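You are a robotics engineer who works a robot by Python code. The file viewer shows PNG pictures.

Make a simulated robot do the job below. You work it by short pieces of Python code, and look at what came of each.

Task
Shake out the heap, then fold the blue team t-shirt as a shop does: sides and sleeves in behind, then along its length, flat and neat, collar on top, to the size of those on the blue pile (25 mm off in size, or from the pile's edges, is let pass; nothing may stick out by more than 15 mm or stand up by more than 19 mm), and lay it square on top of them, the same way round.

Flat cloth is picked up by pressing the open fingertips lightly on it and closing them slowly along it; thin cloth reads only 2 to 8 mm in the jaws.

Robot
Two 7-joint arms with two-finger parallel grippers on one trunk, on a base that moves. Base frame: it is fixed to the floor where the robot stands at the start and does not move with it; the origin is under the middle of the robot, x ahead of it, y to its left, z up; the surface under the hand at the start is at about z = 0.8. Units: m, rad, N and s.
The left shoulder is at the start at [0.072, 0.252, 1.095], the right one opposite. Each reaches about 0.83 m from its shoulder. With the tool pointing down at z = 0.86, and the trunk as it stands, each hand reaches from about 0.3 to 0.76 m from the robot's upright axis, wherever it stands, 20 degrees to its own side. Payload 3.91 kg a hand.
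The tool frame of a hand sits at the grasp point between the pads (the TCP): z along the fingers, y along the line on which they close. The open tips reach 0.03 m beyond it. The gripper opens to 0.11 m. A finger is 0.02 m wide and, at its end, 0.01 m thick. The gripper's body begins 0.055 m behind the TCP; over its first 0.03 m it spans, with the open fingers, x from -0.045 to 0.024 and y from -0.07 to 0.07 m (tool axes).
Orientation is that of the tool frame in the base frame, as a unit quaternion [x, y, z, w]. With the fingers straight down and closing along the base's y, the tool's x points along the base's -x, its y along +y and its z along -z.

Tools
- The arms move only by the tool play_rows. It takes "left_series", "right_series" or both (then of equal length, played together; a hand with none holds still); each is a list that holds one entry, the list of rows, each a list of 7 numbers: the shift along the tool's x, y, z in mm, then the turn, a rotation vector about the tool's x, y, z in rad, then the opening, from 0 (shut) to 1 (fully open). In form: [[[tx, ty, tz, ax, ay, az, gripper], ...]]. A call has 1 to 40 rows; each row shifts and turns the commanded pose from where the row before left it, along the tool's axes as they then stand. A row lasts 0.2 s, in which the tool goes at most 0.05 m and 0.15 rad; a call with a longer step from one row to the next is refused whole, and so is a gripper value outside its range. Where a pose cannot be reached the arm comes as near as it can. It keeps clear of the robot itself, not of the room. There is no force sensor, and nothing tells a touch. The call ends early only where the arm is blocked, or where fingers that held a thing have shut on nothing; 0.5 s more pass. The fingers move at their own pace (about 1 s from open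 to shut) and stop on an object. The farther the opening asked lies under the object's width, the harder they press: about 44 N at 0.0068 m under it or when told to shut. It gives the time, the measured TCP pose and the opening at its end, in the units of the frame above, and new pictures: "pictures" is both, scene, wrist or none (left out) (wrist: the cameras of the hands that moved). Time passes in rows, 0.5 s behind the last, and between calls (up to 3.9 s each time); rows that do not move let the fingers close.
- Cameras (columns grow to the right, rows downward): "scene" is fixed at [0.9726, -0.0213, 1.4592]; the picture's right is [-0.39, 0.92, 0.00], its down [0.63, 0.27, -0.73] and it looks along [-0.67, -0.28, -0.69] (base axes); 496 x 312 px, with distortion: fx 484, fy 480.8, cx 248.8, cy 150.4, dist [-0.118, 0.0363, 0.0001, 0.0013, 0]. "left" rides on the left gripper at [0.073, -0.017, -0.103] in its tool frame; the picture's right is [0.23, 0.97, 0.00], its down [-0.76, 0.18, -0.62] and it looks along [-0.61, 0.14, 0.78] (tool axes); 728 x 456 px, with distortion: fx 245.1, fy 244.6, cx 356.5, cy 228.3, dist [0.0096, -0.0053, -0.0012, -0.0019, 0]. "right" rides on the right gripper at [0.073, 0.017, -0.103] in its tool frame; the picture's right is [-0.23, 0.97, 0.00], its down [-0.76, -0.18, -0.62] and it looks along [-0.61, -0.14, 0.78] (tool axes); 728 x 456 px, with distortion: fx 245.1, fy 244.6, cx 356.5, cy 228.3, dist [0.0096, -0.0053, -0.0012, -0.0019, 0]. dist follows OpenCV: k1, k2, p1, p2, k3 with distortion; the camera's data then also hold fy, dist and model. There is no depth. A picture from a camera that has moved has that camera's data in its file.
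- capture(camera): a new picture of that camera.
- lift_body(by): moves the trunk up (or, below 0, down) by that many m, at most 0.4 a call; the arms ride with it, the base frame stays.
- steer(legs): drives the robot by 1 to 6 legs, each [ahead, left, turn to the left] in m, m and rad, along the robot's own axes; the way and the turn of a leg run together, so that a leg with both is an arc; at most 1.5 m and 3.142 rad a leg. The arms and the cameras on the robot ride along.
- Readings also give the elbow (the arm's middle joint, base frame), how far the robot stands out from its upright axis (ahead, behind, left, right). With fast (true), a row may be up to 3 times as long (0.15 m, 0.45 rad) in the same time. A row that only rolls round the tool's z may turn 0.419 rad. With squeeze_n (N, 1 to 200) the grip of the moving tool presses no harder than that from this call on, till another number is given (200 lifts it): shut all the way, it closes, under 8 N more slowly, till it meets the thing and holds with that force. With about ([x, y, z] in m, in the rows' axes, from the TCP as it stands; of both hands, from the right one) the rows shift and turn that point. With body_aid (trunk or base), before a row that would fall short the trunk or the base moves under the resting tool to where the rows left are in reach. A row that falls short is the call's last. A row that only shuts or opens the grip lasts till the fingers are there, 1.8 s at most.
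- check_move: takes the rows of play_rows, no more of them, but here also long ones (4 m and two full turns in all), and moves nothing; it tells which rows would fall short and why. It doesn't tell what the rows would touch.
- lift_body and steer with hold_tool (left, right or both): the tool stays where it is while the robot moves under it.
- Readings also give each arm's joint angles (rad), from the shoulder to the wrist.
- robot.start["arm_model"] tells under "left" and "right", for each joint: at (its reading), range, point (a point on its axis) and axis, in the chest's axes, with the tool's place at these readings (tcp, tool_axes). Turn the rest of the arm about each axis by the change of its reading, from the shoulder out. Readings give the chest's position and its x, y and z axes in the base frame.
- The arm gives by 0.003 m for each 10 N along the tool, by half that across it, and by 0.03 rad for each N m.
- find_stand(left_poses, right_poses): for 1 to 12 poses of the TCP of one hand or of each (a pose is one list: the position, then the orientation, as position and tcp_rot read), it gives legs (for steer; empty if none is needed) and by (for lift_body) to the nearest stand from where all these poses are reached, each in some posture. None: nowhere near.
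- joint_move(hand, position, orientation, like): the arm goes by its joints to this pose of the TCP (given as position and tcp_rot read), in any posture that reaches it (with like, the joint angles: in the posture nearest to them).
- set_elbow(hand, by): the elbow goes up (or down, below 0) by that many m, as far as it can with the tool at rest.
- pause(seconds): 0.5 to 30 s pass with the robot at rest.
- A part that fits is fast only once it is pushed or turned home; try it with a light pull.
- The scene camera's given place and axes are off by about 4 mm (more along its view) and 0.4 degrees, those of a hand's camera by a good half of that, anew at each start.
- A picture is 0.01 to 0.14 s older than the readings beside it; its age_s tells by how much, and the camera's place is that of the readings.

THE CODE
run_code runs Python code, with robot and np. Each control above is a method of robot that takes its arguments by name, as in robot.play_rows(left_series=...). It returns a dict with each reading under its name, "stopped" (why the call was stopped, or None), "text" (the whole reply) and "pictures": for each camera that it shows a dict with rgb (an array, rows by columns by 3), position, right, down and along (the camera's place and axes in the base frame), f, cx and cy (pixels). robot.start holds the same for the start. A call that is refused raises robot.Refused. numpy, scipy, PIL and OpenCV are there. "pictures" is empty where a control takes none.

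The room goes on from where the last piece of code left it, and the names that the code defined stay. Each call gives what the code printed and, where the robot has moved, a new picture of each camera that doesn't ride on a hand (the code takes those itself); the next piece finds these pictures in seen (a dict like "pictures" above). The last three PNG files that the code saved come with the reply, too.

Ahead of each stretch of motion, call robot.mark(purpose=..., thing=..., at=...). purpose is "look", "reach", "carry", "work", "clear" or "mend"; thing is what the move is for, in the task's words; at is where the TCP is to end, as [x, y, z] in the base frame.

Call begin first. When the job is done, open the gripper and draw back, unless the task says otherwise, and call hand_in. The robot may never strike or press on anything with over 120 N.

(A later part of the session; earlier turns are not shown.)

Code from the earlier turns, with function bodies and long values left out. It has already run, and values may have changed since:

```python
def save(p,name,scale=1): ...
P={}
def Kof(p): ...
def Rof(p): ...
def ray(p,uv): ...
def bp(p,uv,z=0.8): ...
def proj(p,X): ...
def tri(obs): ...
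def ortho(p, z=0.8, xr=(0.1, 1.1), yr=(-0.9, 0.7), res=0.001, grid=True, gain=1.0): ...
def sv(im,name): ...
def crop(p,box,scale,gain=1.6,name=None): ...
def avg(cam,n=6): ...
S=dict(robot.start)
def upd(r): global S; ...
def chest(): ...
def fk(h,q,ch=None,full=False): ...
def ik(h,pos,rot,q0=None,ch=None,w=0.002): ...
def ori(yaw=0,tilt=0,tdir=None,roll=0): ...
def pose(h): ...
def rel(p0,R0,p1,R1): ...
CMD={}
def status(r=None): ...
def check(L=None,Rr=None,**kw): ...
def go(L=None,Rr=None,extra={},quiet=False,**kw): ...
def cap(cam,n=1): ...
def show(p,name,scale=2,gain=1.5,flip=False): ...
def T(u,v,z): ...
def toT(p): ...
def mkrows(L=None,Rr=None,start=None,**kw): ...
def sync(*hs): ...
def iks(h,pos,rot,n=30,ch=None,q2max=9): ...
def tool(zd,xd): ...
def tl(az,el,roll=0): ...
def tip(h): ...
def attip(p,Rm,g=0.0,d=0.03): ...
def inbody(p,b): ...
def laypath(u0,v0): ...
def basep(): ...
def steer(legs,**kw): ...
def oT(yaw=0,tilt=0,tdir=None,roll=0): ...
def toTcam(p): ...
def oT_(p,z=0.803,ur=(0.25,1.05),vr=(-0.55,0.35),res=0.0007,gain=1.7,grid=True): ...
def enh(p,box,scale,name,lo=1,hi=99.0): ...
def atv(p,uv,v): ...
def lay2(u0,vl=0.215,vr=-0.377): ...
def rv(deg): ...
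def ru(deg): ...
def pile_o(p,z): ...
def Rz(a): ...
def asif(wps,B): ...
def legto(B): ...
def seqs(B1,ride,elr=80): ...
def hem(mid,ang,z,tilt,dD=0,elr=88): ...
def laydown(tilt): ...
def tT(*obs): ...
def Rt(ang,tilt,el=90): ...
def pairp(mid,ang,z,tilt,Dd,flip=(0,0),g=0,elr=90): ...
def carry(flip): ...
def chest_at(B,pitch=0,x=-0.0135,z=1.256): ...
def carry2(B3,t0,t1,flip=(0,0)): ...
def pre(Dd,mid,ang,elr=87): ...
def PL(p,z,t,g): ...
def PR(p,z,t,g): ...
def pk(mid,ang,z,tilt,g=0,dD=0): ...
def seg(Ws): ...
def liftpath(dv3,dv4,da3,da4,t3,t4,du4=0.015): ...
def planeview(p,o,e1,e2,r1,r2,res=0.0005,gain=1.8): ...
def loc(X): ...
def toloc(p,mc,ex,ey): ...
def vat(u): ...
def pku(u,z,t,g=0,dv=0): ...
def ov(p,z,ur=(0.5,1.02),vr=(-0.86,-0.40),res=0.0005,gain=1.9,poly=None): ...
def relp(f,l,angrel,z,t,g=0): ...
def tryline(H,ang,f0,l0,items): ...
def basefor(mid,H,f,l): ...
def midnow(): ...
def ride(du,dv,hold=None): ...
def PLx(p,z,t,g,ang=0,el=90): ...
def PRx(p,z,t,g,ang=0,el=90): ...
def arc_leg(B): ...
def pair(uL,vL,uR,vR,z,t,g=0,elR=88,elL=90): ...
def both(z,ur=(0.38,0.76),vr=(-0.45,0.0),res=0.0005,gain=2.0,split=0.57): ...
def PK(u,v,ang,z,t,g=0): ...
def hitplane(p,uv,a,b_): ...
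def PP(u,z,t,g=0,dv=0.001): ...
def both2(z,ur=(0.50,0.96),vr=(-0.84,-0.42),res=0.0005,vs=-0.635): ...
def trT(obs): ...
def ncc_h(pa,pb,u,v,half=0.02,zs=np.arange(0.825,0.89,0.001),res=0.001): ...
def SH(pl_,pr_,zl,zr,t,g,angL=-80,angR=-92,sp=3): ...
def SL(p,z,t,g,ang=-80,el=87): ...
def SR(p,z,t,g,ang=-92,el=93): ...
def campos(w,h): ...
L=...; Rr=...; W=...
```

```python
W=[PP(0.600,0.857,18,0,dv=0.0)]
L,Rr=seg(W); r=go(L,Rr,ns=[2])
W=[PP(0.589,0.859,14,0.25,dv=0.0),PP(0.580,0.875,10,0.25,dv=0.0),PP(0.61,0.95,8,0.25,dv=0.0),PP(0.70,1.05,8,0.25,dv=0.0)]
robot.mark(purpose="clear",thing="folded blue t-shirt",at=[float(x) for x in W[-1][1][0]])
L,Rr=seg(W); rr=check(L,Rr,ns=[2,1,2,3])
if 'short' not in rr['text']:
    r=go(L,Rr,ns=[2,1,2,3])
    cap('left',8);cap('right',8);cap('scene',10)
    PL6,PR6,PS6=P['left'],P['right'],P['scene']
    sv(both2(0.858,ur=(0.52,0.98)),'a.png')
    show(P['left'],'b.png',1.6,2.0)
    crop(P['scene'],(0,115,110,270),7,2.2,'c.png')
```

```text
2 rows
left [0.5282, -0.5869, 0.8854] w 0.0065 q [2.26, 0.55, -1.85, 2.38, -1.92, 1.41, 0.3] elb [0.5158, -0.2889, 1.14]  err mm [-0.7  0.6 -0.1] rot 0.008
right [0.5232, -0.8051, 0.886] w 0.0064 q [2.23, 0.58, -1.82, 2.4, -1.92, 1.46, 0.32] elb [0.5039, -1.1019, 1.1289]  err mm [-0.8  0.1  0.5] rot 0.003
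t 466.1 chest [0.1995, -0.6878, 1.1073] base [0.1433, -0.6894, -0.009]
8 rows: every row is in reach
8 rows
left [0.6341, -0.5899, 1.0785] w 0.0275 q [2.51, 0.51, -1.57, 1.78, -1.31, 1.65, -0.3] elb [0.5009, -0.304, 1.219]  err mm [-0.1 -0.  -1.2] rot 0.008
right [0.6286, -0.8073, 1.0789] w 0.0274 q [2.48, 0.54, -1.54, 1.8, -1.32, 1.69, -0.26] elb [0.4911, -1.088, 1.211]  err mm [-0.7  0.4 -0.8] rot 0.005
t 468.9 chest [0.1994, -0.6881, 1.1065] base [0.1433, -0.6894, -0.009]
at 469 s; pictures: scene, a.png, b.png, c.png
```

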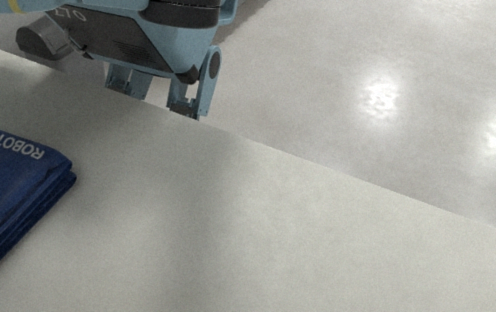

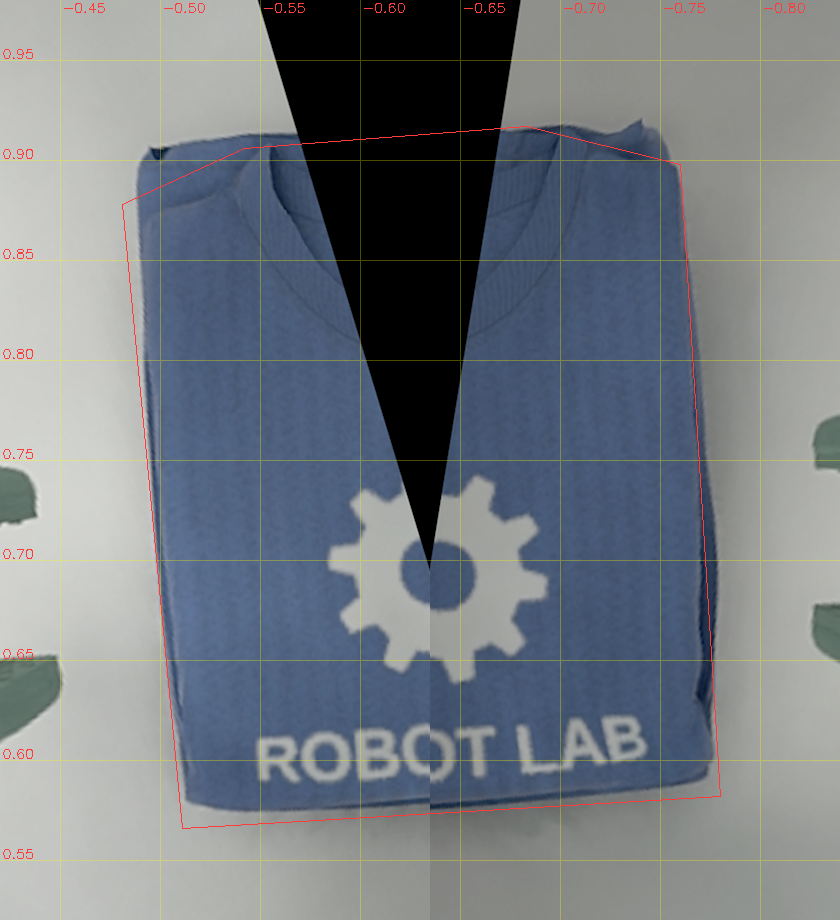

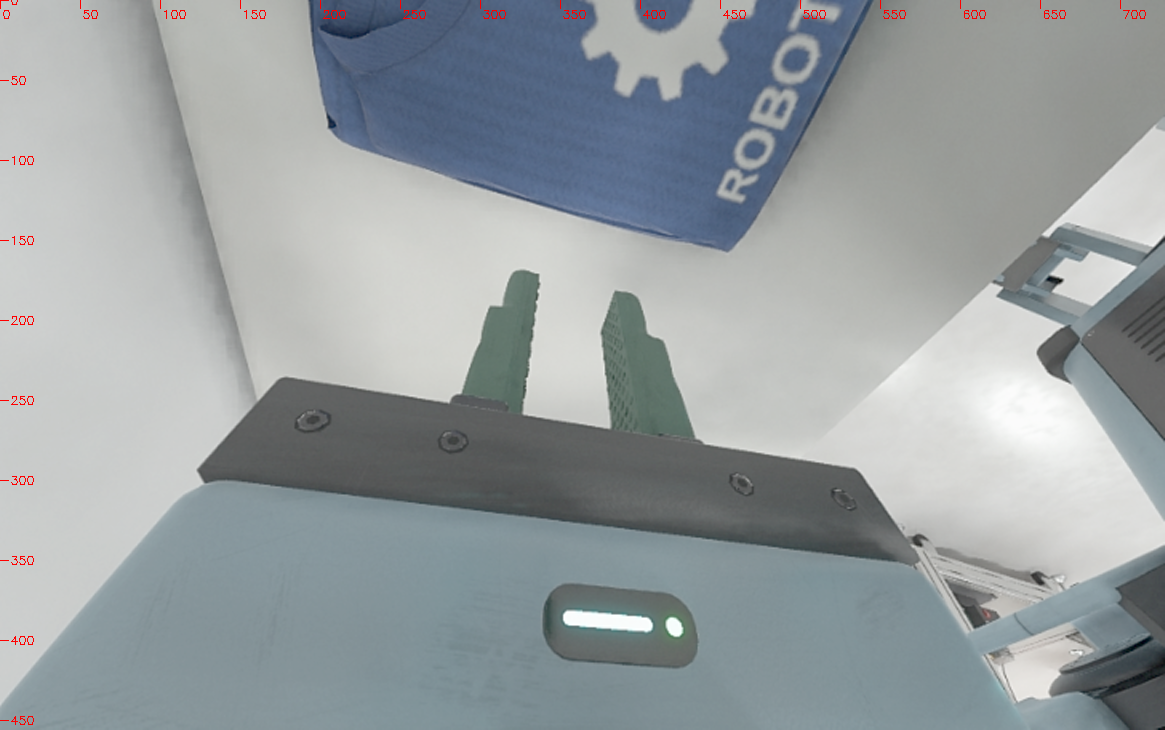

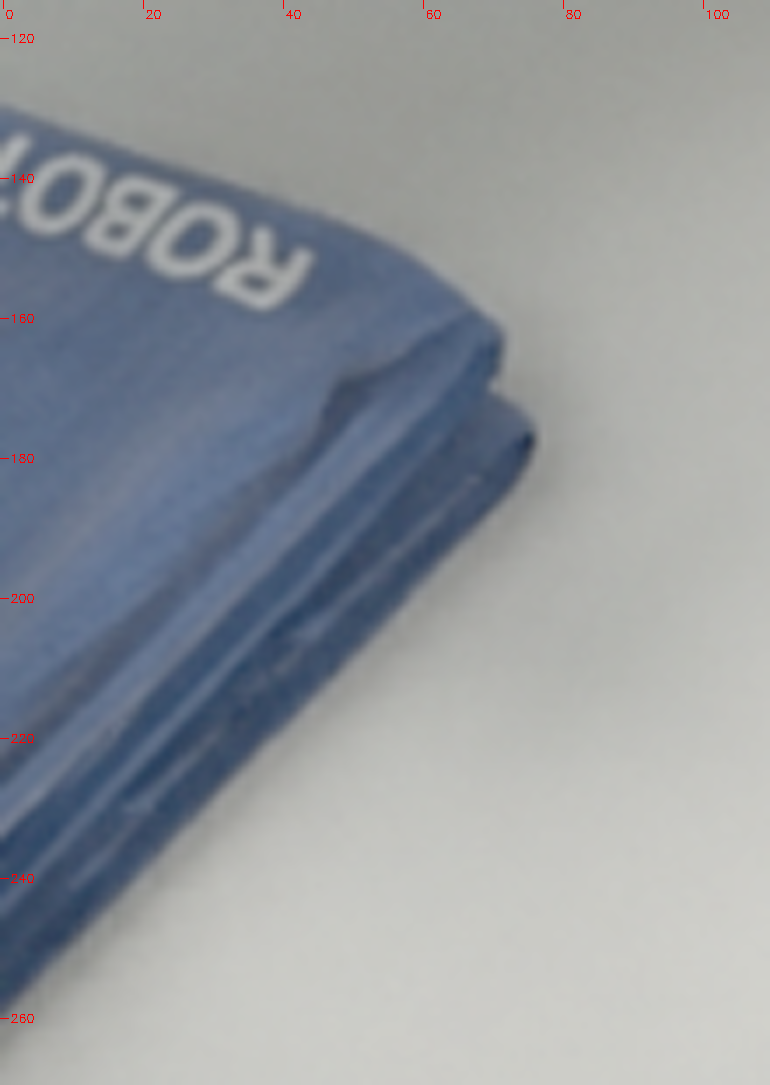

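```python
crop(PL6,(400,0,560,170),6,2.0,'b.png')
crop(PS6,(0,120,80,185),14,2.2,'a.png')
a=both2(0.856,ur=(0.82,0.95),vr=(-0.80,-0.46),res=0.0003); sv(a,'c.png')
```

```text
at 469 s; pictures: b.png, a.png, c.png
```

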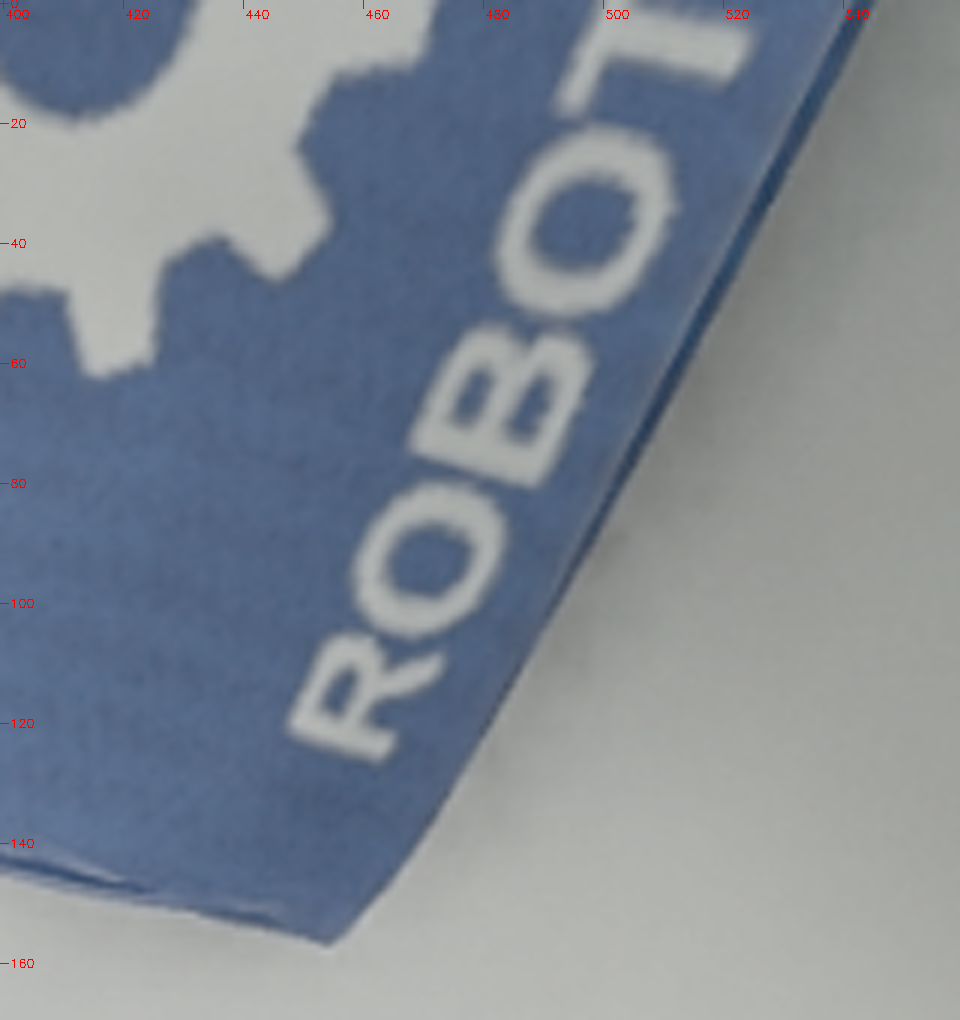

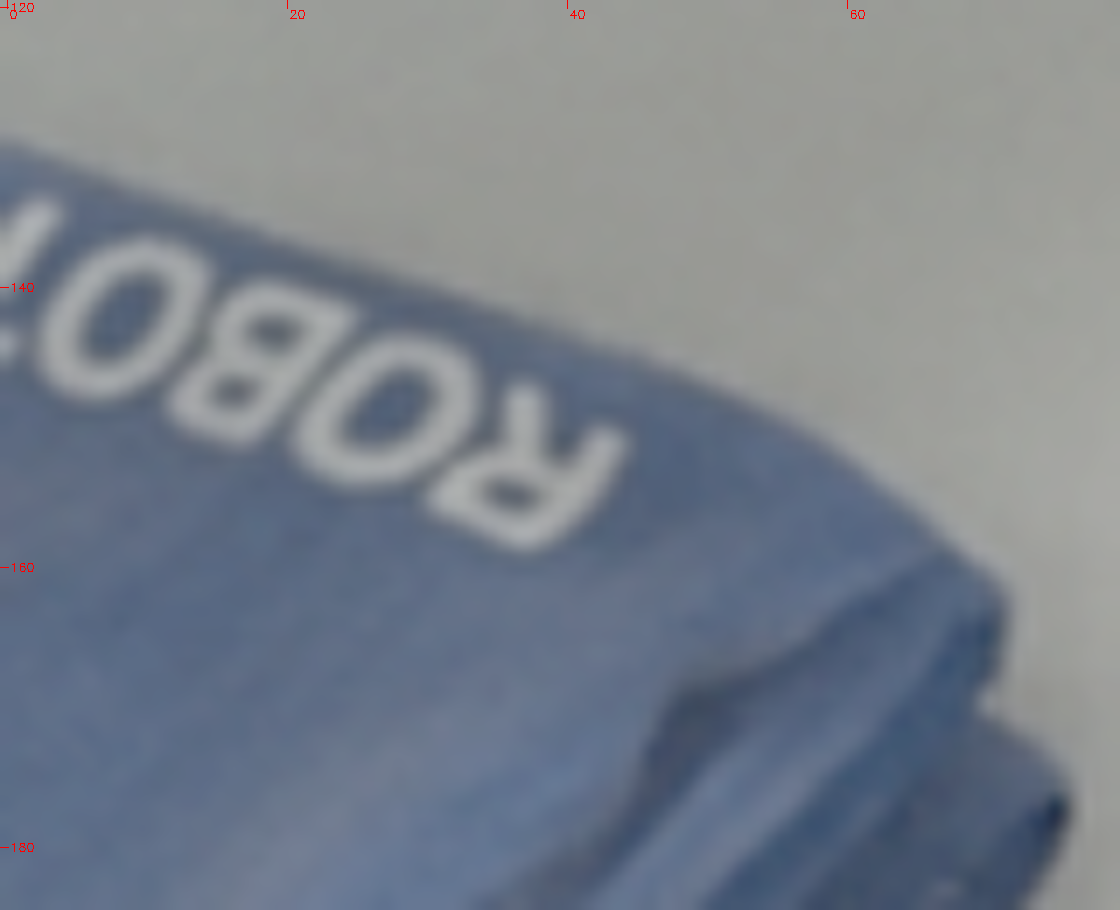

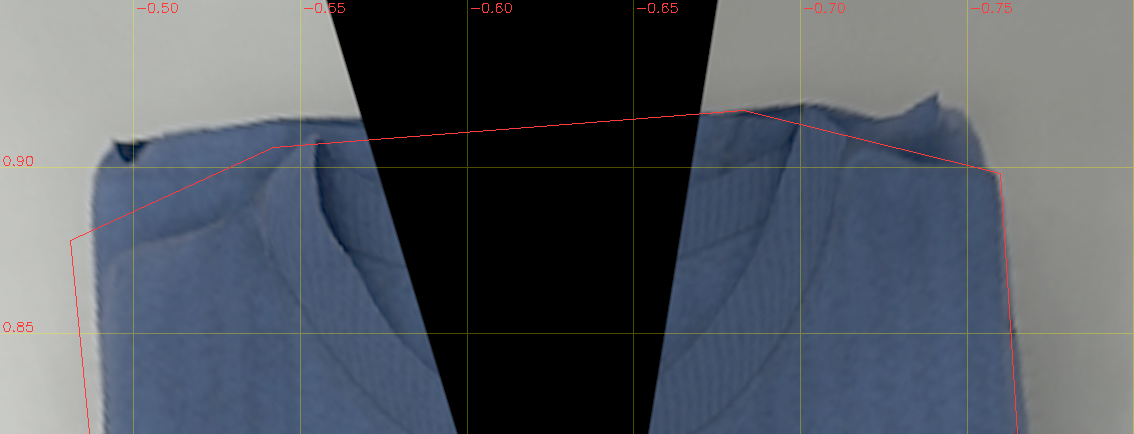

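```python
for nm,l_,s_ in [('R hole',(457,115),(36,154.6)),('R foot',(464,125.5),(44,150.5)),('O1',(471,93),(27,148.7)),('B top',(477,66),(16,147)),('B bot',(488,68.5),(18.5,143)),('O2',(497.5,37),(8.5,142.3)),('T foot',(523,9),(3,134.2)),('corner',(454,157),(67,158.5))]:
    print(nm,trT([(PL6,l_),(PS6,s_)]))
for u,v in [(0.603,-0.62),(0.605,-0.65),(0.65,-0.635),(0.68,-0.635)]: print('left-right',u,v,ncc_h(PL6,PR6,u,v))
```

```text
R hole (array([ 0.6072, -0.5595,  0.8653]), [[-0.9, -0.8], [0.6, -0.6]])
R foot (array([ 0.5939, -0.5523,  0.8673]), [[-0.6, -0.5], [0.4, -0.4]])
O1 (array([ 0.6057, -0.5839,  0.868 ]), [[-0.9, -0.8], [0.6, -0.5]])
B top (array([ 0.6129, -0.6067,  0.8675]), [[-0.5, -0.5], [0.3, -0.3]])
B bot (array([ 0.6032, -0.6083,  0.87  ]), [[-1.3, -1.1], [0.7, -0.6]])
O2 (array([ 0.6082, -0.6331,  0.8649]), [[-1.1, -1.1], [0.7, -0.5]])
T foot (array([ 0.6003, -0.6562,  0.8693]), [[-0.9, -0.8], [0.5, -0.4]])
corner (array([ 0.5803, -0.512 ,  0.854 ]), [[-0.6, -0.5], [0.4, -0.4]])
left-right 0.603 -0.62 (0.825, -1)
left-right 0.605 -0.65 (0.85, np.float64(0.56))
left-right 0.65 -0.635 (0.843, np.float64(0.84))
left-right 0.68 -0.635 (0.825, -1)
at 469 s; pictures: none, as the robot has not moved
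```

```python
CMD['left']=pose('left'); CMD['right']=pose('right')
def SD(pl_,pr_,zl,zr,t,g,el=90):
    return attip(T(*pl_,zl),Rt(4.2,t,el),g),attip(T(*pr_,zr),Rt(4.2,-t,el),g)
sL=np.array([0.848,-0.5005]); sR=np.array([0.874,-0.7525])
W=[SD(sL,sR,0.90,0.90,5,0.335,88)]
W2=[SD(sL,sR,0.852,0.852,5,0.335),SD(sL+[0,-0.016],sR+[0,0.016],0.852,0.852,5,0),SD(sL+[0.012,-0.014],sR+[0.008,0.016],0.885,0.885,0,0,84),SD(sL+[0.028,-0.013],sR+[0.016,0.017],0.86,0.86,0,0,84)]
L,Rr=seg(W+W2); rr=check(L,Rr,ns=[11,2,2,2,2])
robot.mark(purpose="mend",thing="shoulders of the folded blue t-shirt",at=[float(x) for x in W2[0][1][0]])
if 'short' not in rr['text']:
    L,Rr=seg(W); r=go(L,Rr,ns=[11])
    cap('left',8);cap('right',8)
    PL7,PR7=P['left'],P['right']
    show(PL7,'b.png',1.6,2.0); show(PR7,'c.png',1.6,2.0)
    sv(both2(0.856,ur=(0.52,0.98)),'a.png')
```

```text
21 rows: every row is in reach
13 rows
left [0.7944, -0.5825, 0.9312] w 0.0365 q [2.26, 0.2, -1.83, 1.0, -1.4, 1.5, 0.76] elb [0.549, -0.404, 1.1429]  err mm [-0.6 -0.4  1.3] rot 0.004
right [0.7973, -0.8307, 0.9301] w 0.0364 q [2.23, 0.25, -1.76, 1.01, -1.47, 1.54, 0.76] elb [0.541, -0.997, 1.1328]  err mm [ 0.4 -0.5  0.2] rot 0.007
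t 472.9 chest [0.1995, -0.6881, 1.106] base [0.1433, -0.6894, -0.009]
at 473 s; pictures: scene, b.png, c.png, a.png
```

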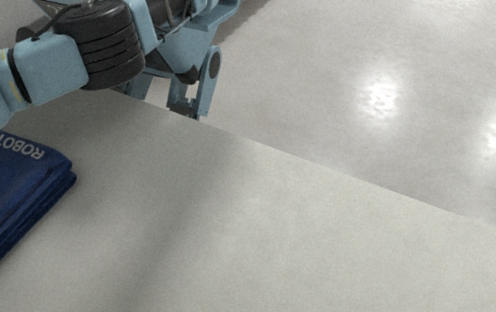

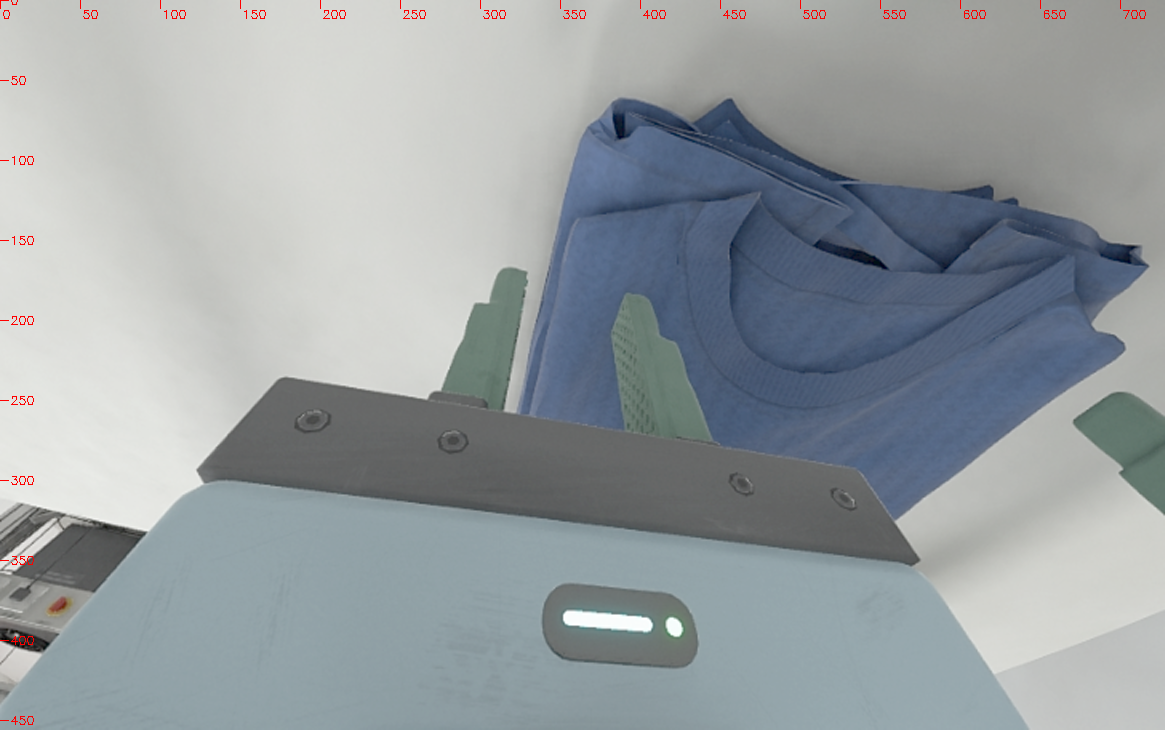

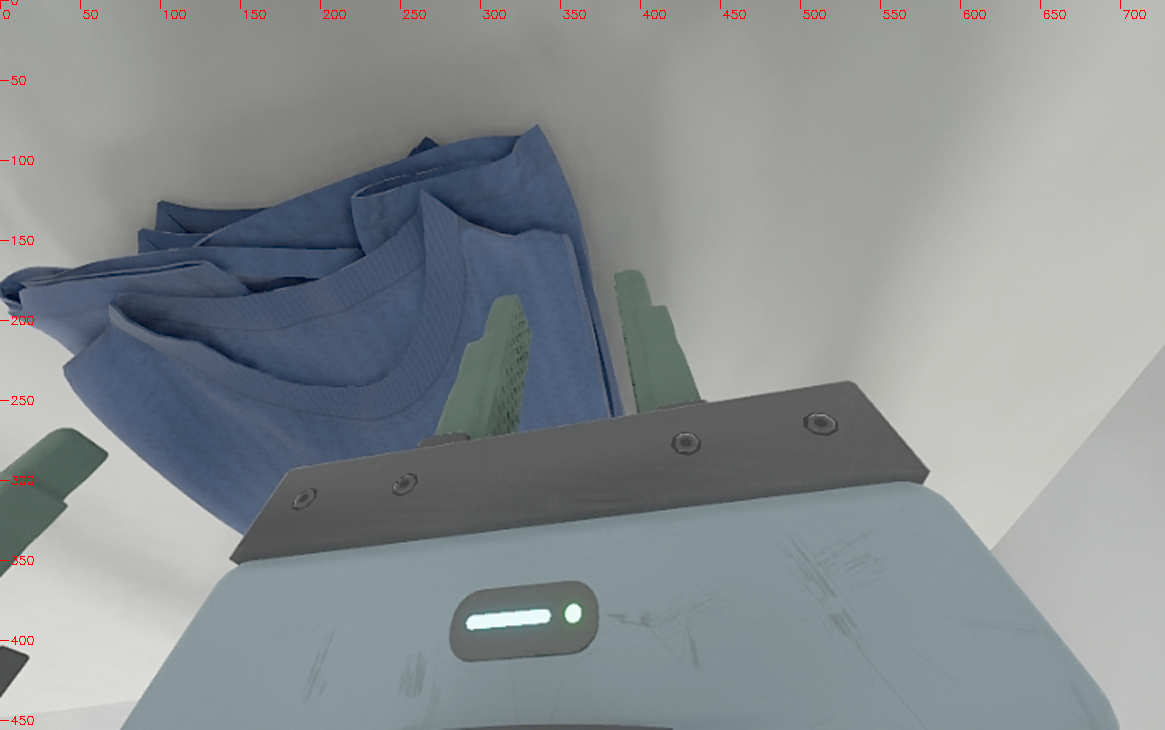

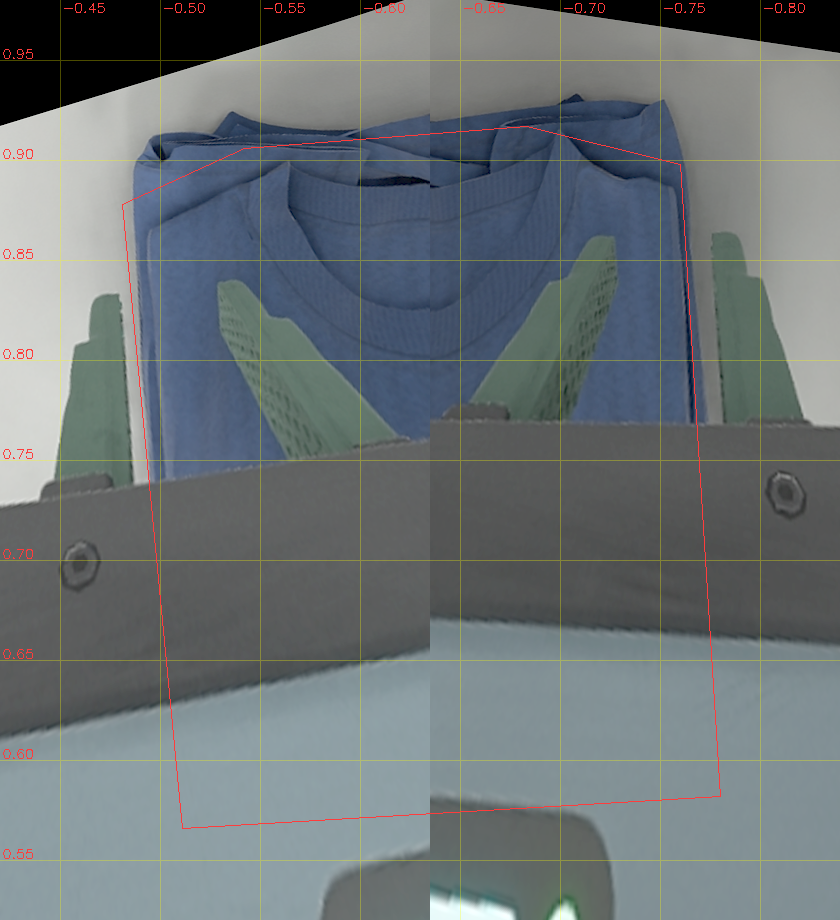

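```python
crop(PL7,(340,40,728,260),3,2.2,'b.png'); crop(PR7,(0,60,390,280),3,2.2,'c.png')
for nm,a,b_ in [('Lsh',(361,136),(40,230)),('Lneck',(475,120),(69,192)),('Rneck',(670,159),(264,118)),('Rsh',(703,216),(356,147)),('Rhem',(718,166),(336,78)),('Lhem',(386,61),(14,167)),('Lflap corner',(532,132),(129,164)),('Rflap corner',(628,138),(220,123)),('pile Lneck low',(456,61),(99,126))]:
    print(nm,trT([(PL7,a),(PR7,b_)]))
```

```text
Lsh (array([ 0.8655, -0.4951,  0.8566]), [[-0.0, 0.1], [-0.1, -0.1]])
Lneck (array([ 0.8978, -0.5589,  0.8707]), [[-2.0, 5.1], [-3.6, -3.9]])
Rneck (array([ 0.9175, -0.7007,  0.8589]), [[-1.8, 2.3], [-1.1, -2.6]])
Rsh (array([ 0.8918, -0.7568,  0.8661]), [[-2.4, 3.8], [-1.3, -4.4]])
Rhem (array([ 0.9281, -0.752 ,  0.8461]), [[1.7, -1.7], [0.6, 2.3]])
Lhem (array([ 0.9115, -0.4966,  0.8365]), [[-0.1, 0.3], [-0.3, -0.2]])
Lflap corner (array([ 0.9042, -0.6011,  0.8611]), [[-0.6, 1.2], [-0.8, -1.0]])
Rflap corner (array([ 0.919 , -0.6689,  0.8526]), [[-2.3, 3.2], [-1.8, -3.3]])
pile Lneck low (array([ 0.9259, -0.549 ,  0.8029]), [[-0.8, 2.2], [-1.5, -1.7]])
at 473 s; pictures: b.png, c.png
```

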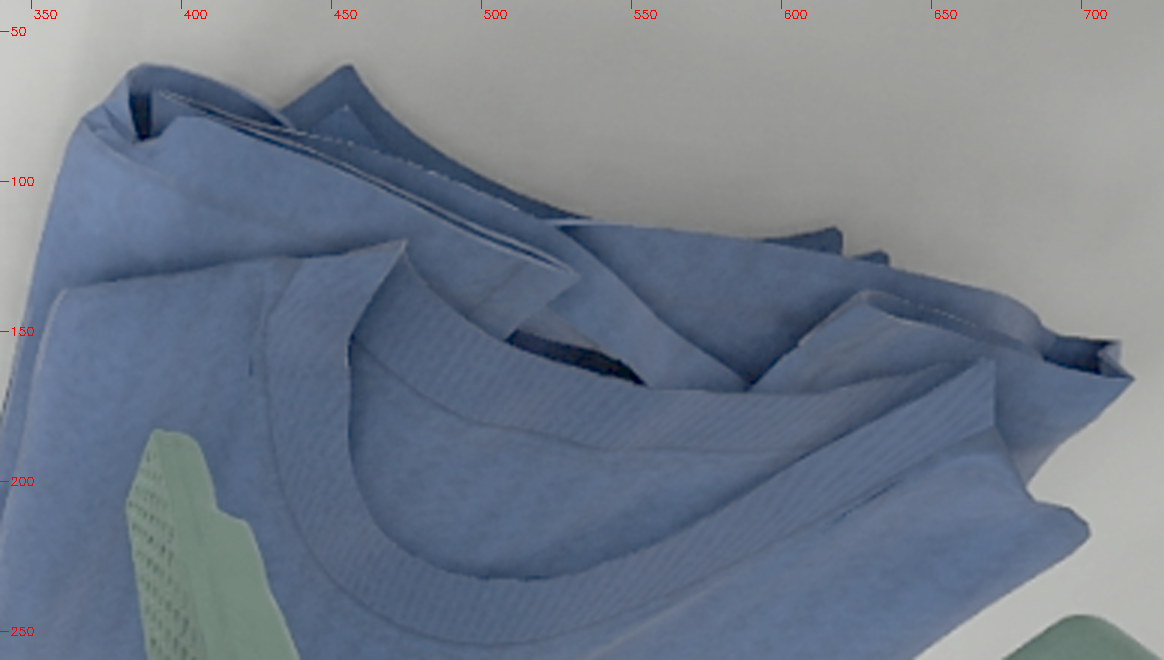

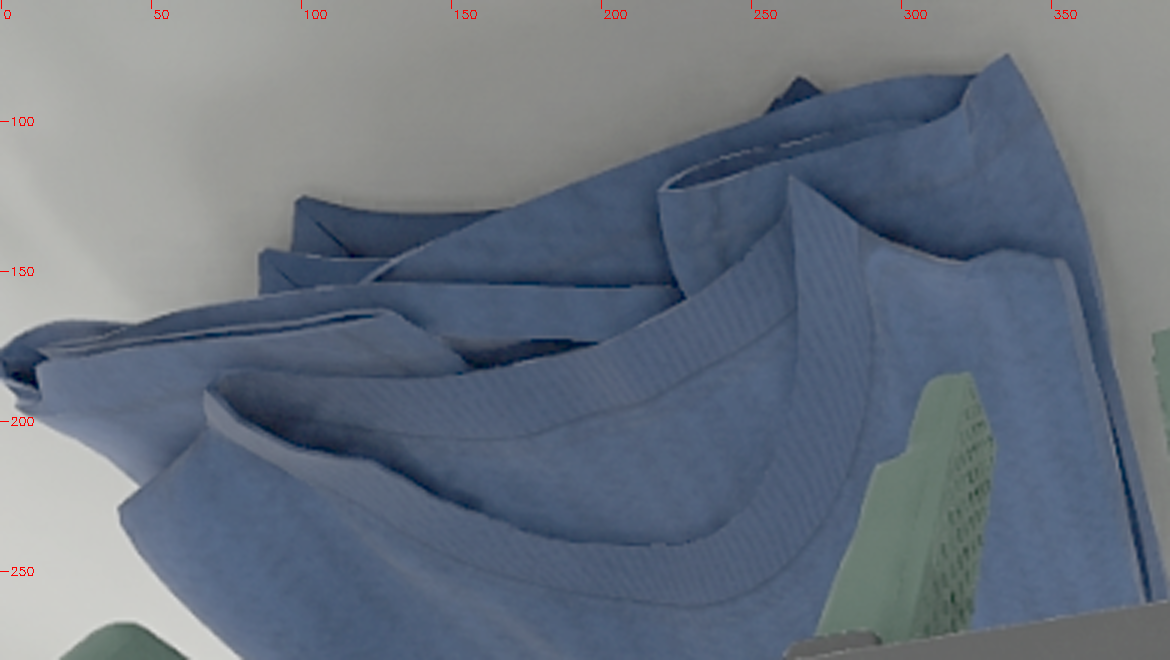

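```python
crop(PL7,(480,95,650,195),7,2.6,'b.png'); crop(PR7,(100,120,270,220),7,2.6,'c.png')
a=oT_(PL7,0.857,(0.86,0.94),(-0.70,-0.56),0.00015,2.5); b_=oT_(PR7,0.857,(0.86,0.94),(-0.70,-0.56),0.00015,2.5)
sv(np.vstack([a,b_]),'a.png')
```

```text
at 473 s; pictures: b.png, c.png, a.png
```

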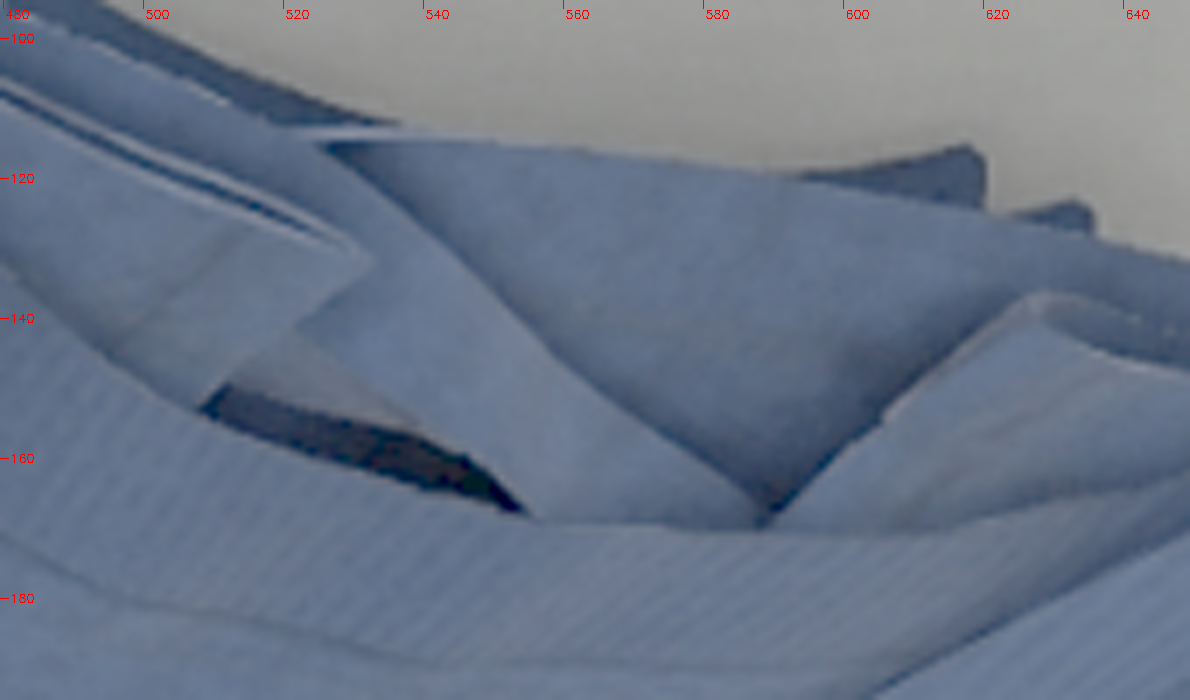

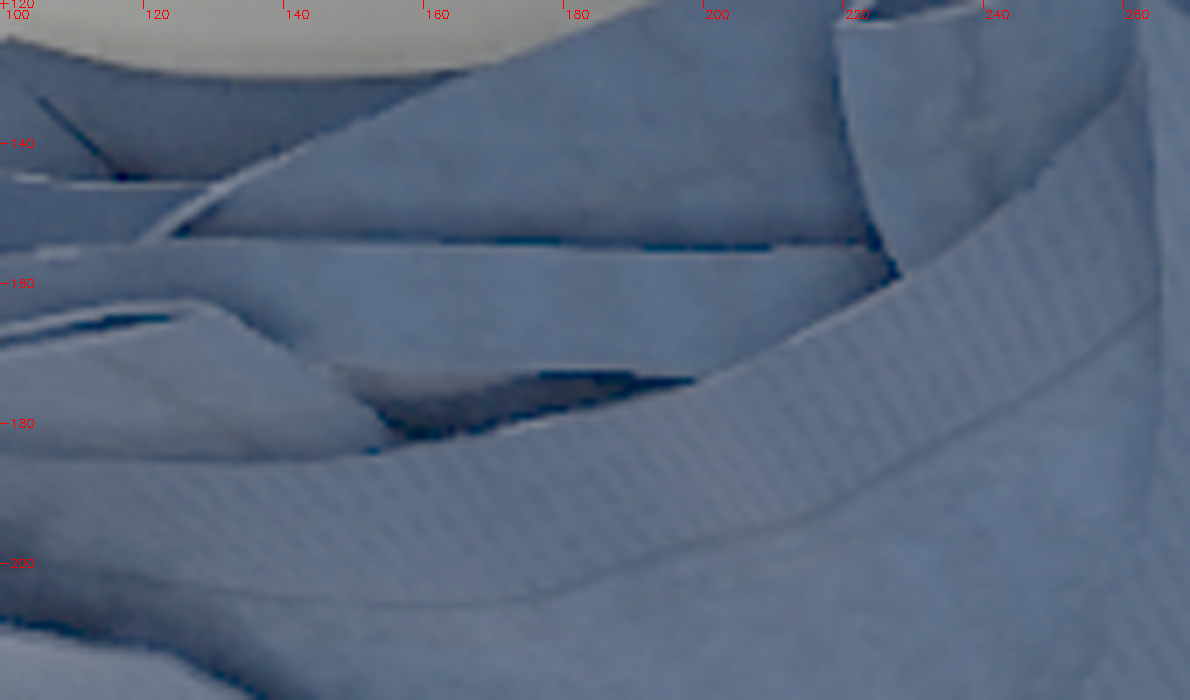

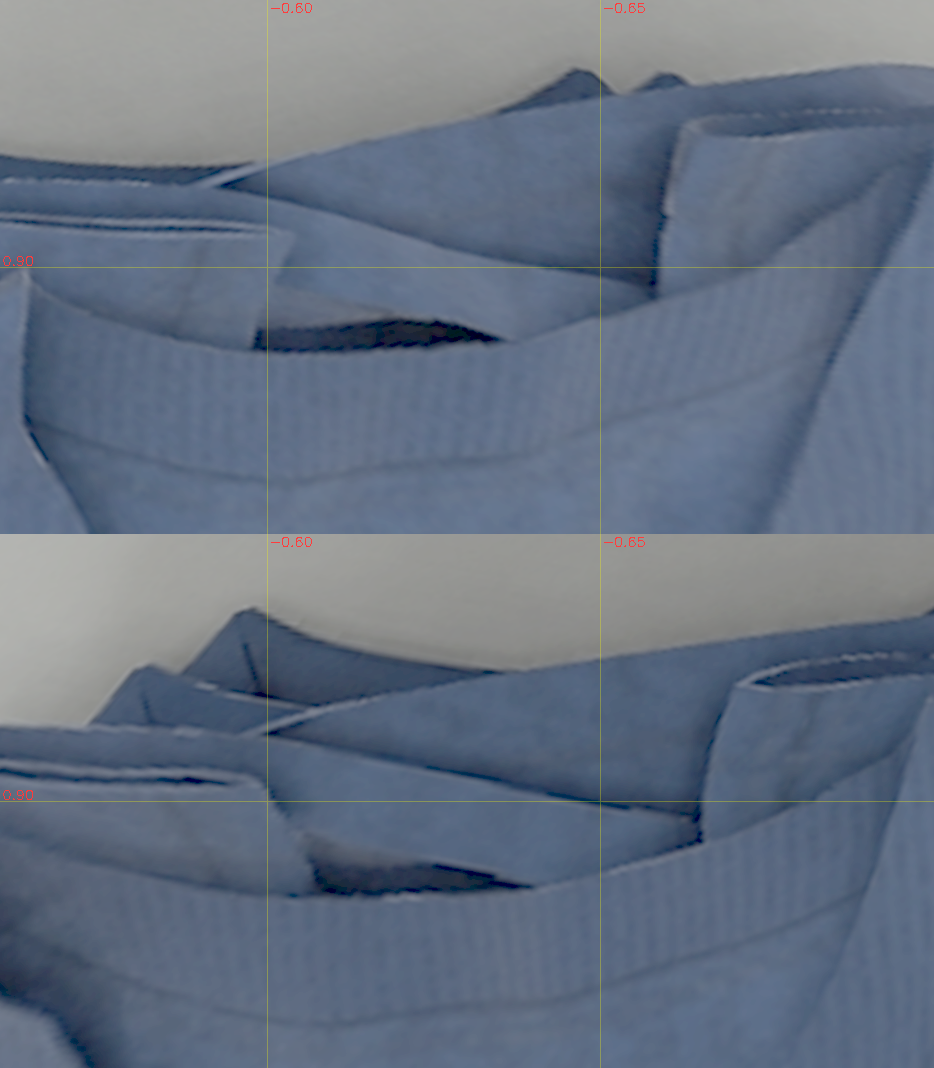

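```python
sL=np.array([0.845,-0.502]); sR=np.array([0.869,-0.7525])
W=[SD(sL,sR,0.8525,0.8515,5,0.335)]
L,Rr=seg(W); r=go(L,Rr,ns=[3])
cap('left',6);cap('right',6)
crop(P['left'],(250,60,480,280),4.5,2.2,'b.png')
crop(P['right'],(250,60,480,280),4.5,2.2,'c.png')
```

```text
3 rows
left [0.792, -0.5841, 0.8845] w 0.0364 q [2.18, 0.18, -1.84, 0.96, -1.41, 1.46, 0.75] elb [0.5519, -0.4091, 1.117]  err mm [-0.9 -0.8  2.1] rot 0.008
right [0.7933, -0.8304, 0.8822] w 0.0364 q [2.15, 0.24, -1.78, 0.98, -1.48, 1.49, 0.74] elb [0.544, -0.993, 1.1072]  err mm [ 0.4 -0.7  0.8] rot 0.007
t 474.0 chest [0.1992, -0.6881, 1.1061] base [0.1433, -0.6894, -0.009]
at 474 s; pictures: scene, b.png, c.png
```

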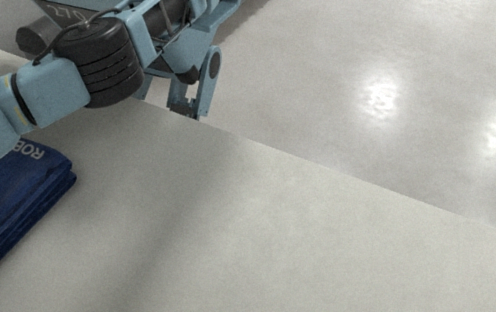

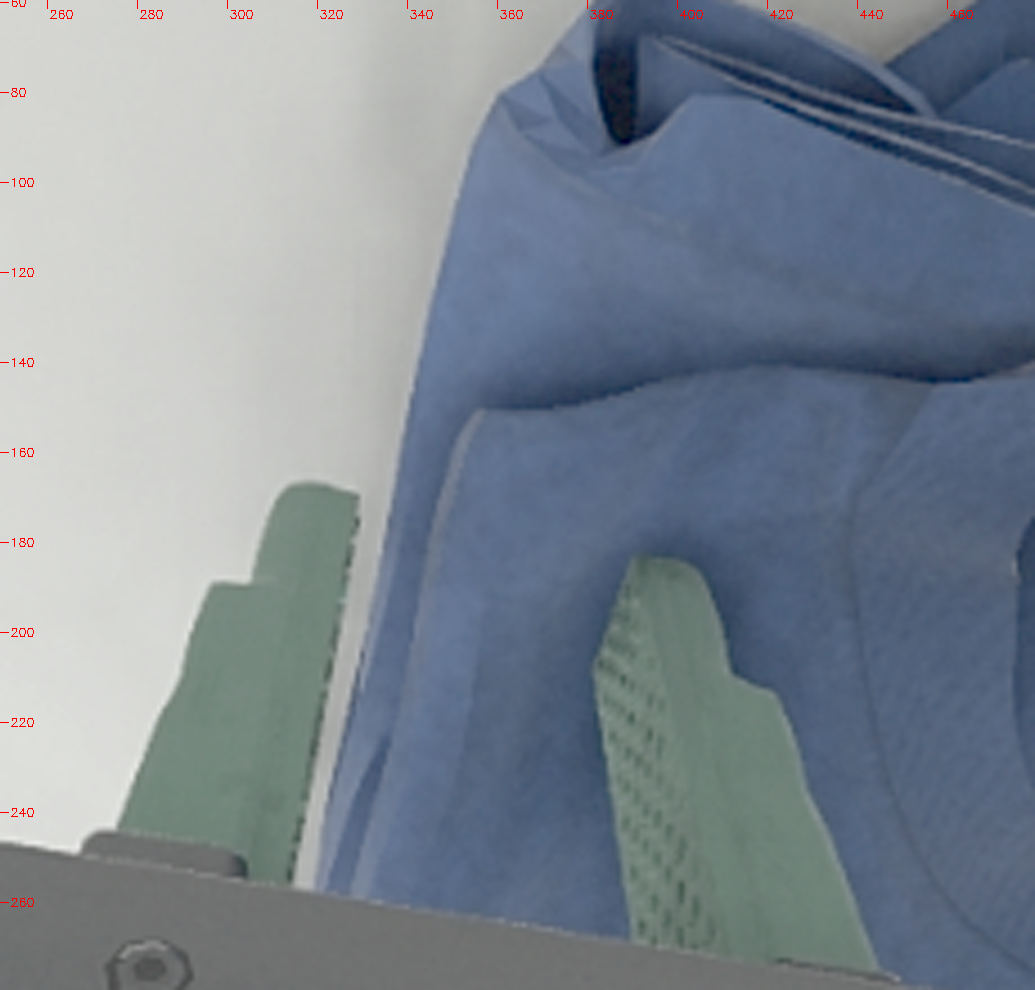

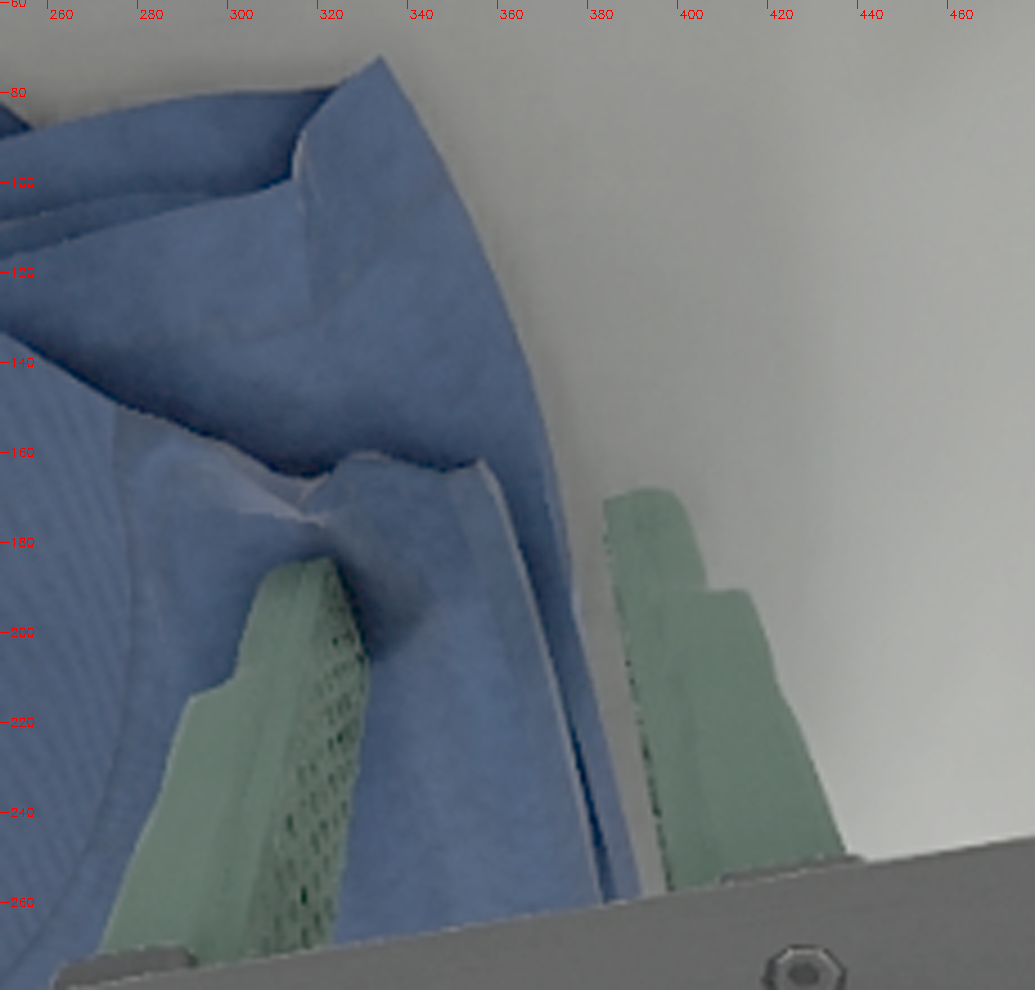

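```python
sL2=sL+[0.0012,-0.016]; sR2=sR+[-0.0012,0.016]
W=[SD(sL2,sR2,0.8528,0.8505,1,0),((None,None,0),(None,None,0))]
L,Rr=seg(W); r=go(L,Rr,ns=[6,1])
cap('left',6);cap('right',6)
crop(P['left'],(250,60,480,280),4.5,2.2,'b.png')
crop(P['right'],(250,60,480,280),4.5,2.2,'c.png')
```

```text
7 rows
left [0.7914, -0.5976, 0.8838] w 0.005 q [2.17, 0.18, -1.81, 0.96, -1.39, 1.44, 0.75] elb [0.552, -0.4099, 1.1128]  err mm [-1.2 -0.4  1. ] rot 0.006
right [0.794, -0.8169, 0.8817] w 0.0048 q [2.13, 0.23, -1.75, 0.97, -1.46, 1.47, 0.74] elb [0.544, -0.991, 1.1039]  err mm [ 0.8 -1.1  1.2] rot 0.007
t 475.7 chest [0.1991, -0.6882, 1.106] base [0.1433, -0.6894, -0.009]
at 476 s; pictures: scene, b.png, c.png
```

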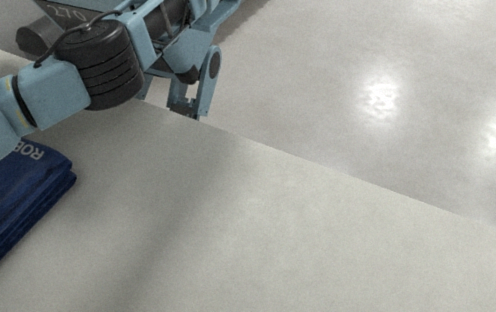

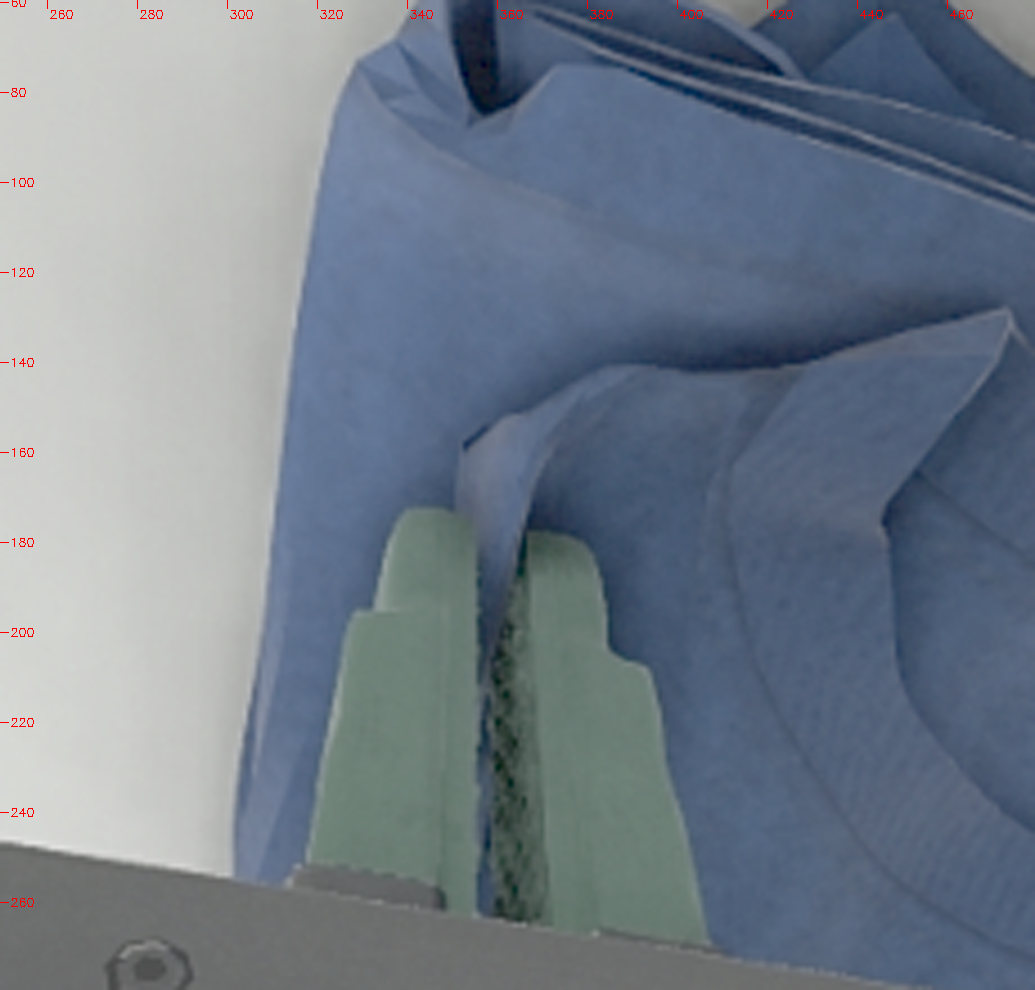

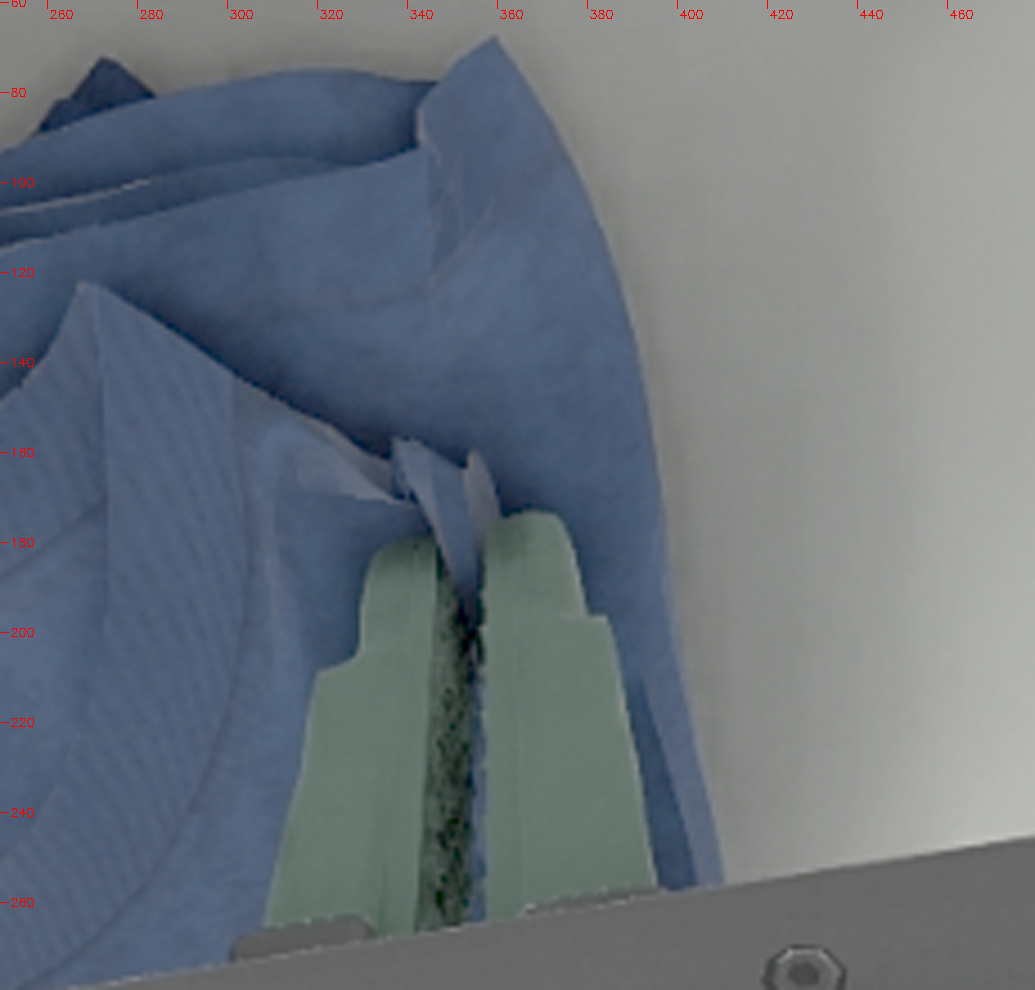

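```python
ea=np.array([np.cos(np.radians(4.2)),np.sin(np.radians(4.2))])
W=[SD(sL2+0.006*ea+[0,0.002],sR2+0.004*ea-[0,0.002],0.885,0.885,0,0,87),SD(sL2+0.030*ea+[0,0.003],sR2+0.022*ea-[0,0.003],0.885,0.885,0,0,85),SD(sL2+0.043*ea+[0,0.003],sR2+0.033*ea-[0,0.003],0.862,0.861,0,0,85)]
L,Rr=seg(W); rr=check(L,Rr,ns=[2,2,2])
if 'short' not in rr['text']:
    r=go(L,Rr,ns=[2,2,2])
    cap('left',6);cap('right',6);cap('scene',8)
    sv(both2(0.856,ur=(0.78,0.98),res=0.0004),'a.png')
    show(P['left'],'b.png',1.6,2.0)
    crop(P['scene'],(0,115,110,270),7,2.2,'c.png')
```

```text
6 rows: every row is in reach
6 rows
left [0.8326, -0.595, 0.8933] w 0.005 q [2.15, 0.1, -1.8, 0.75, -1.42, 1.39, 0.62] elb [0.553, -0.435, 1.1091]  err mm [-0.7 -0.3  1.4] rot 0.005
right [0.8239, -0.82, 0.8917] w 0.0046 q [2.14, 0.2, -1.76, 0.87, -1.48, 1.4, 0.68] elb [0.545, -0.981, 1.1082]  err mm [ 0.6 -0.   0.8] rot 0.003
t 477.4 chest [0.1991, -0.6877, 1.107] base [0.1433, -0.6894, -0.009]
at 478 s; pictures: scene, a.png, b.png, c.png
```

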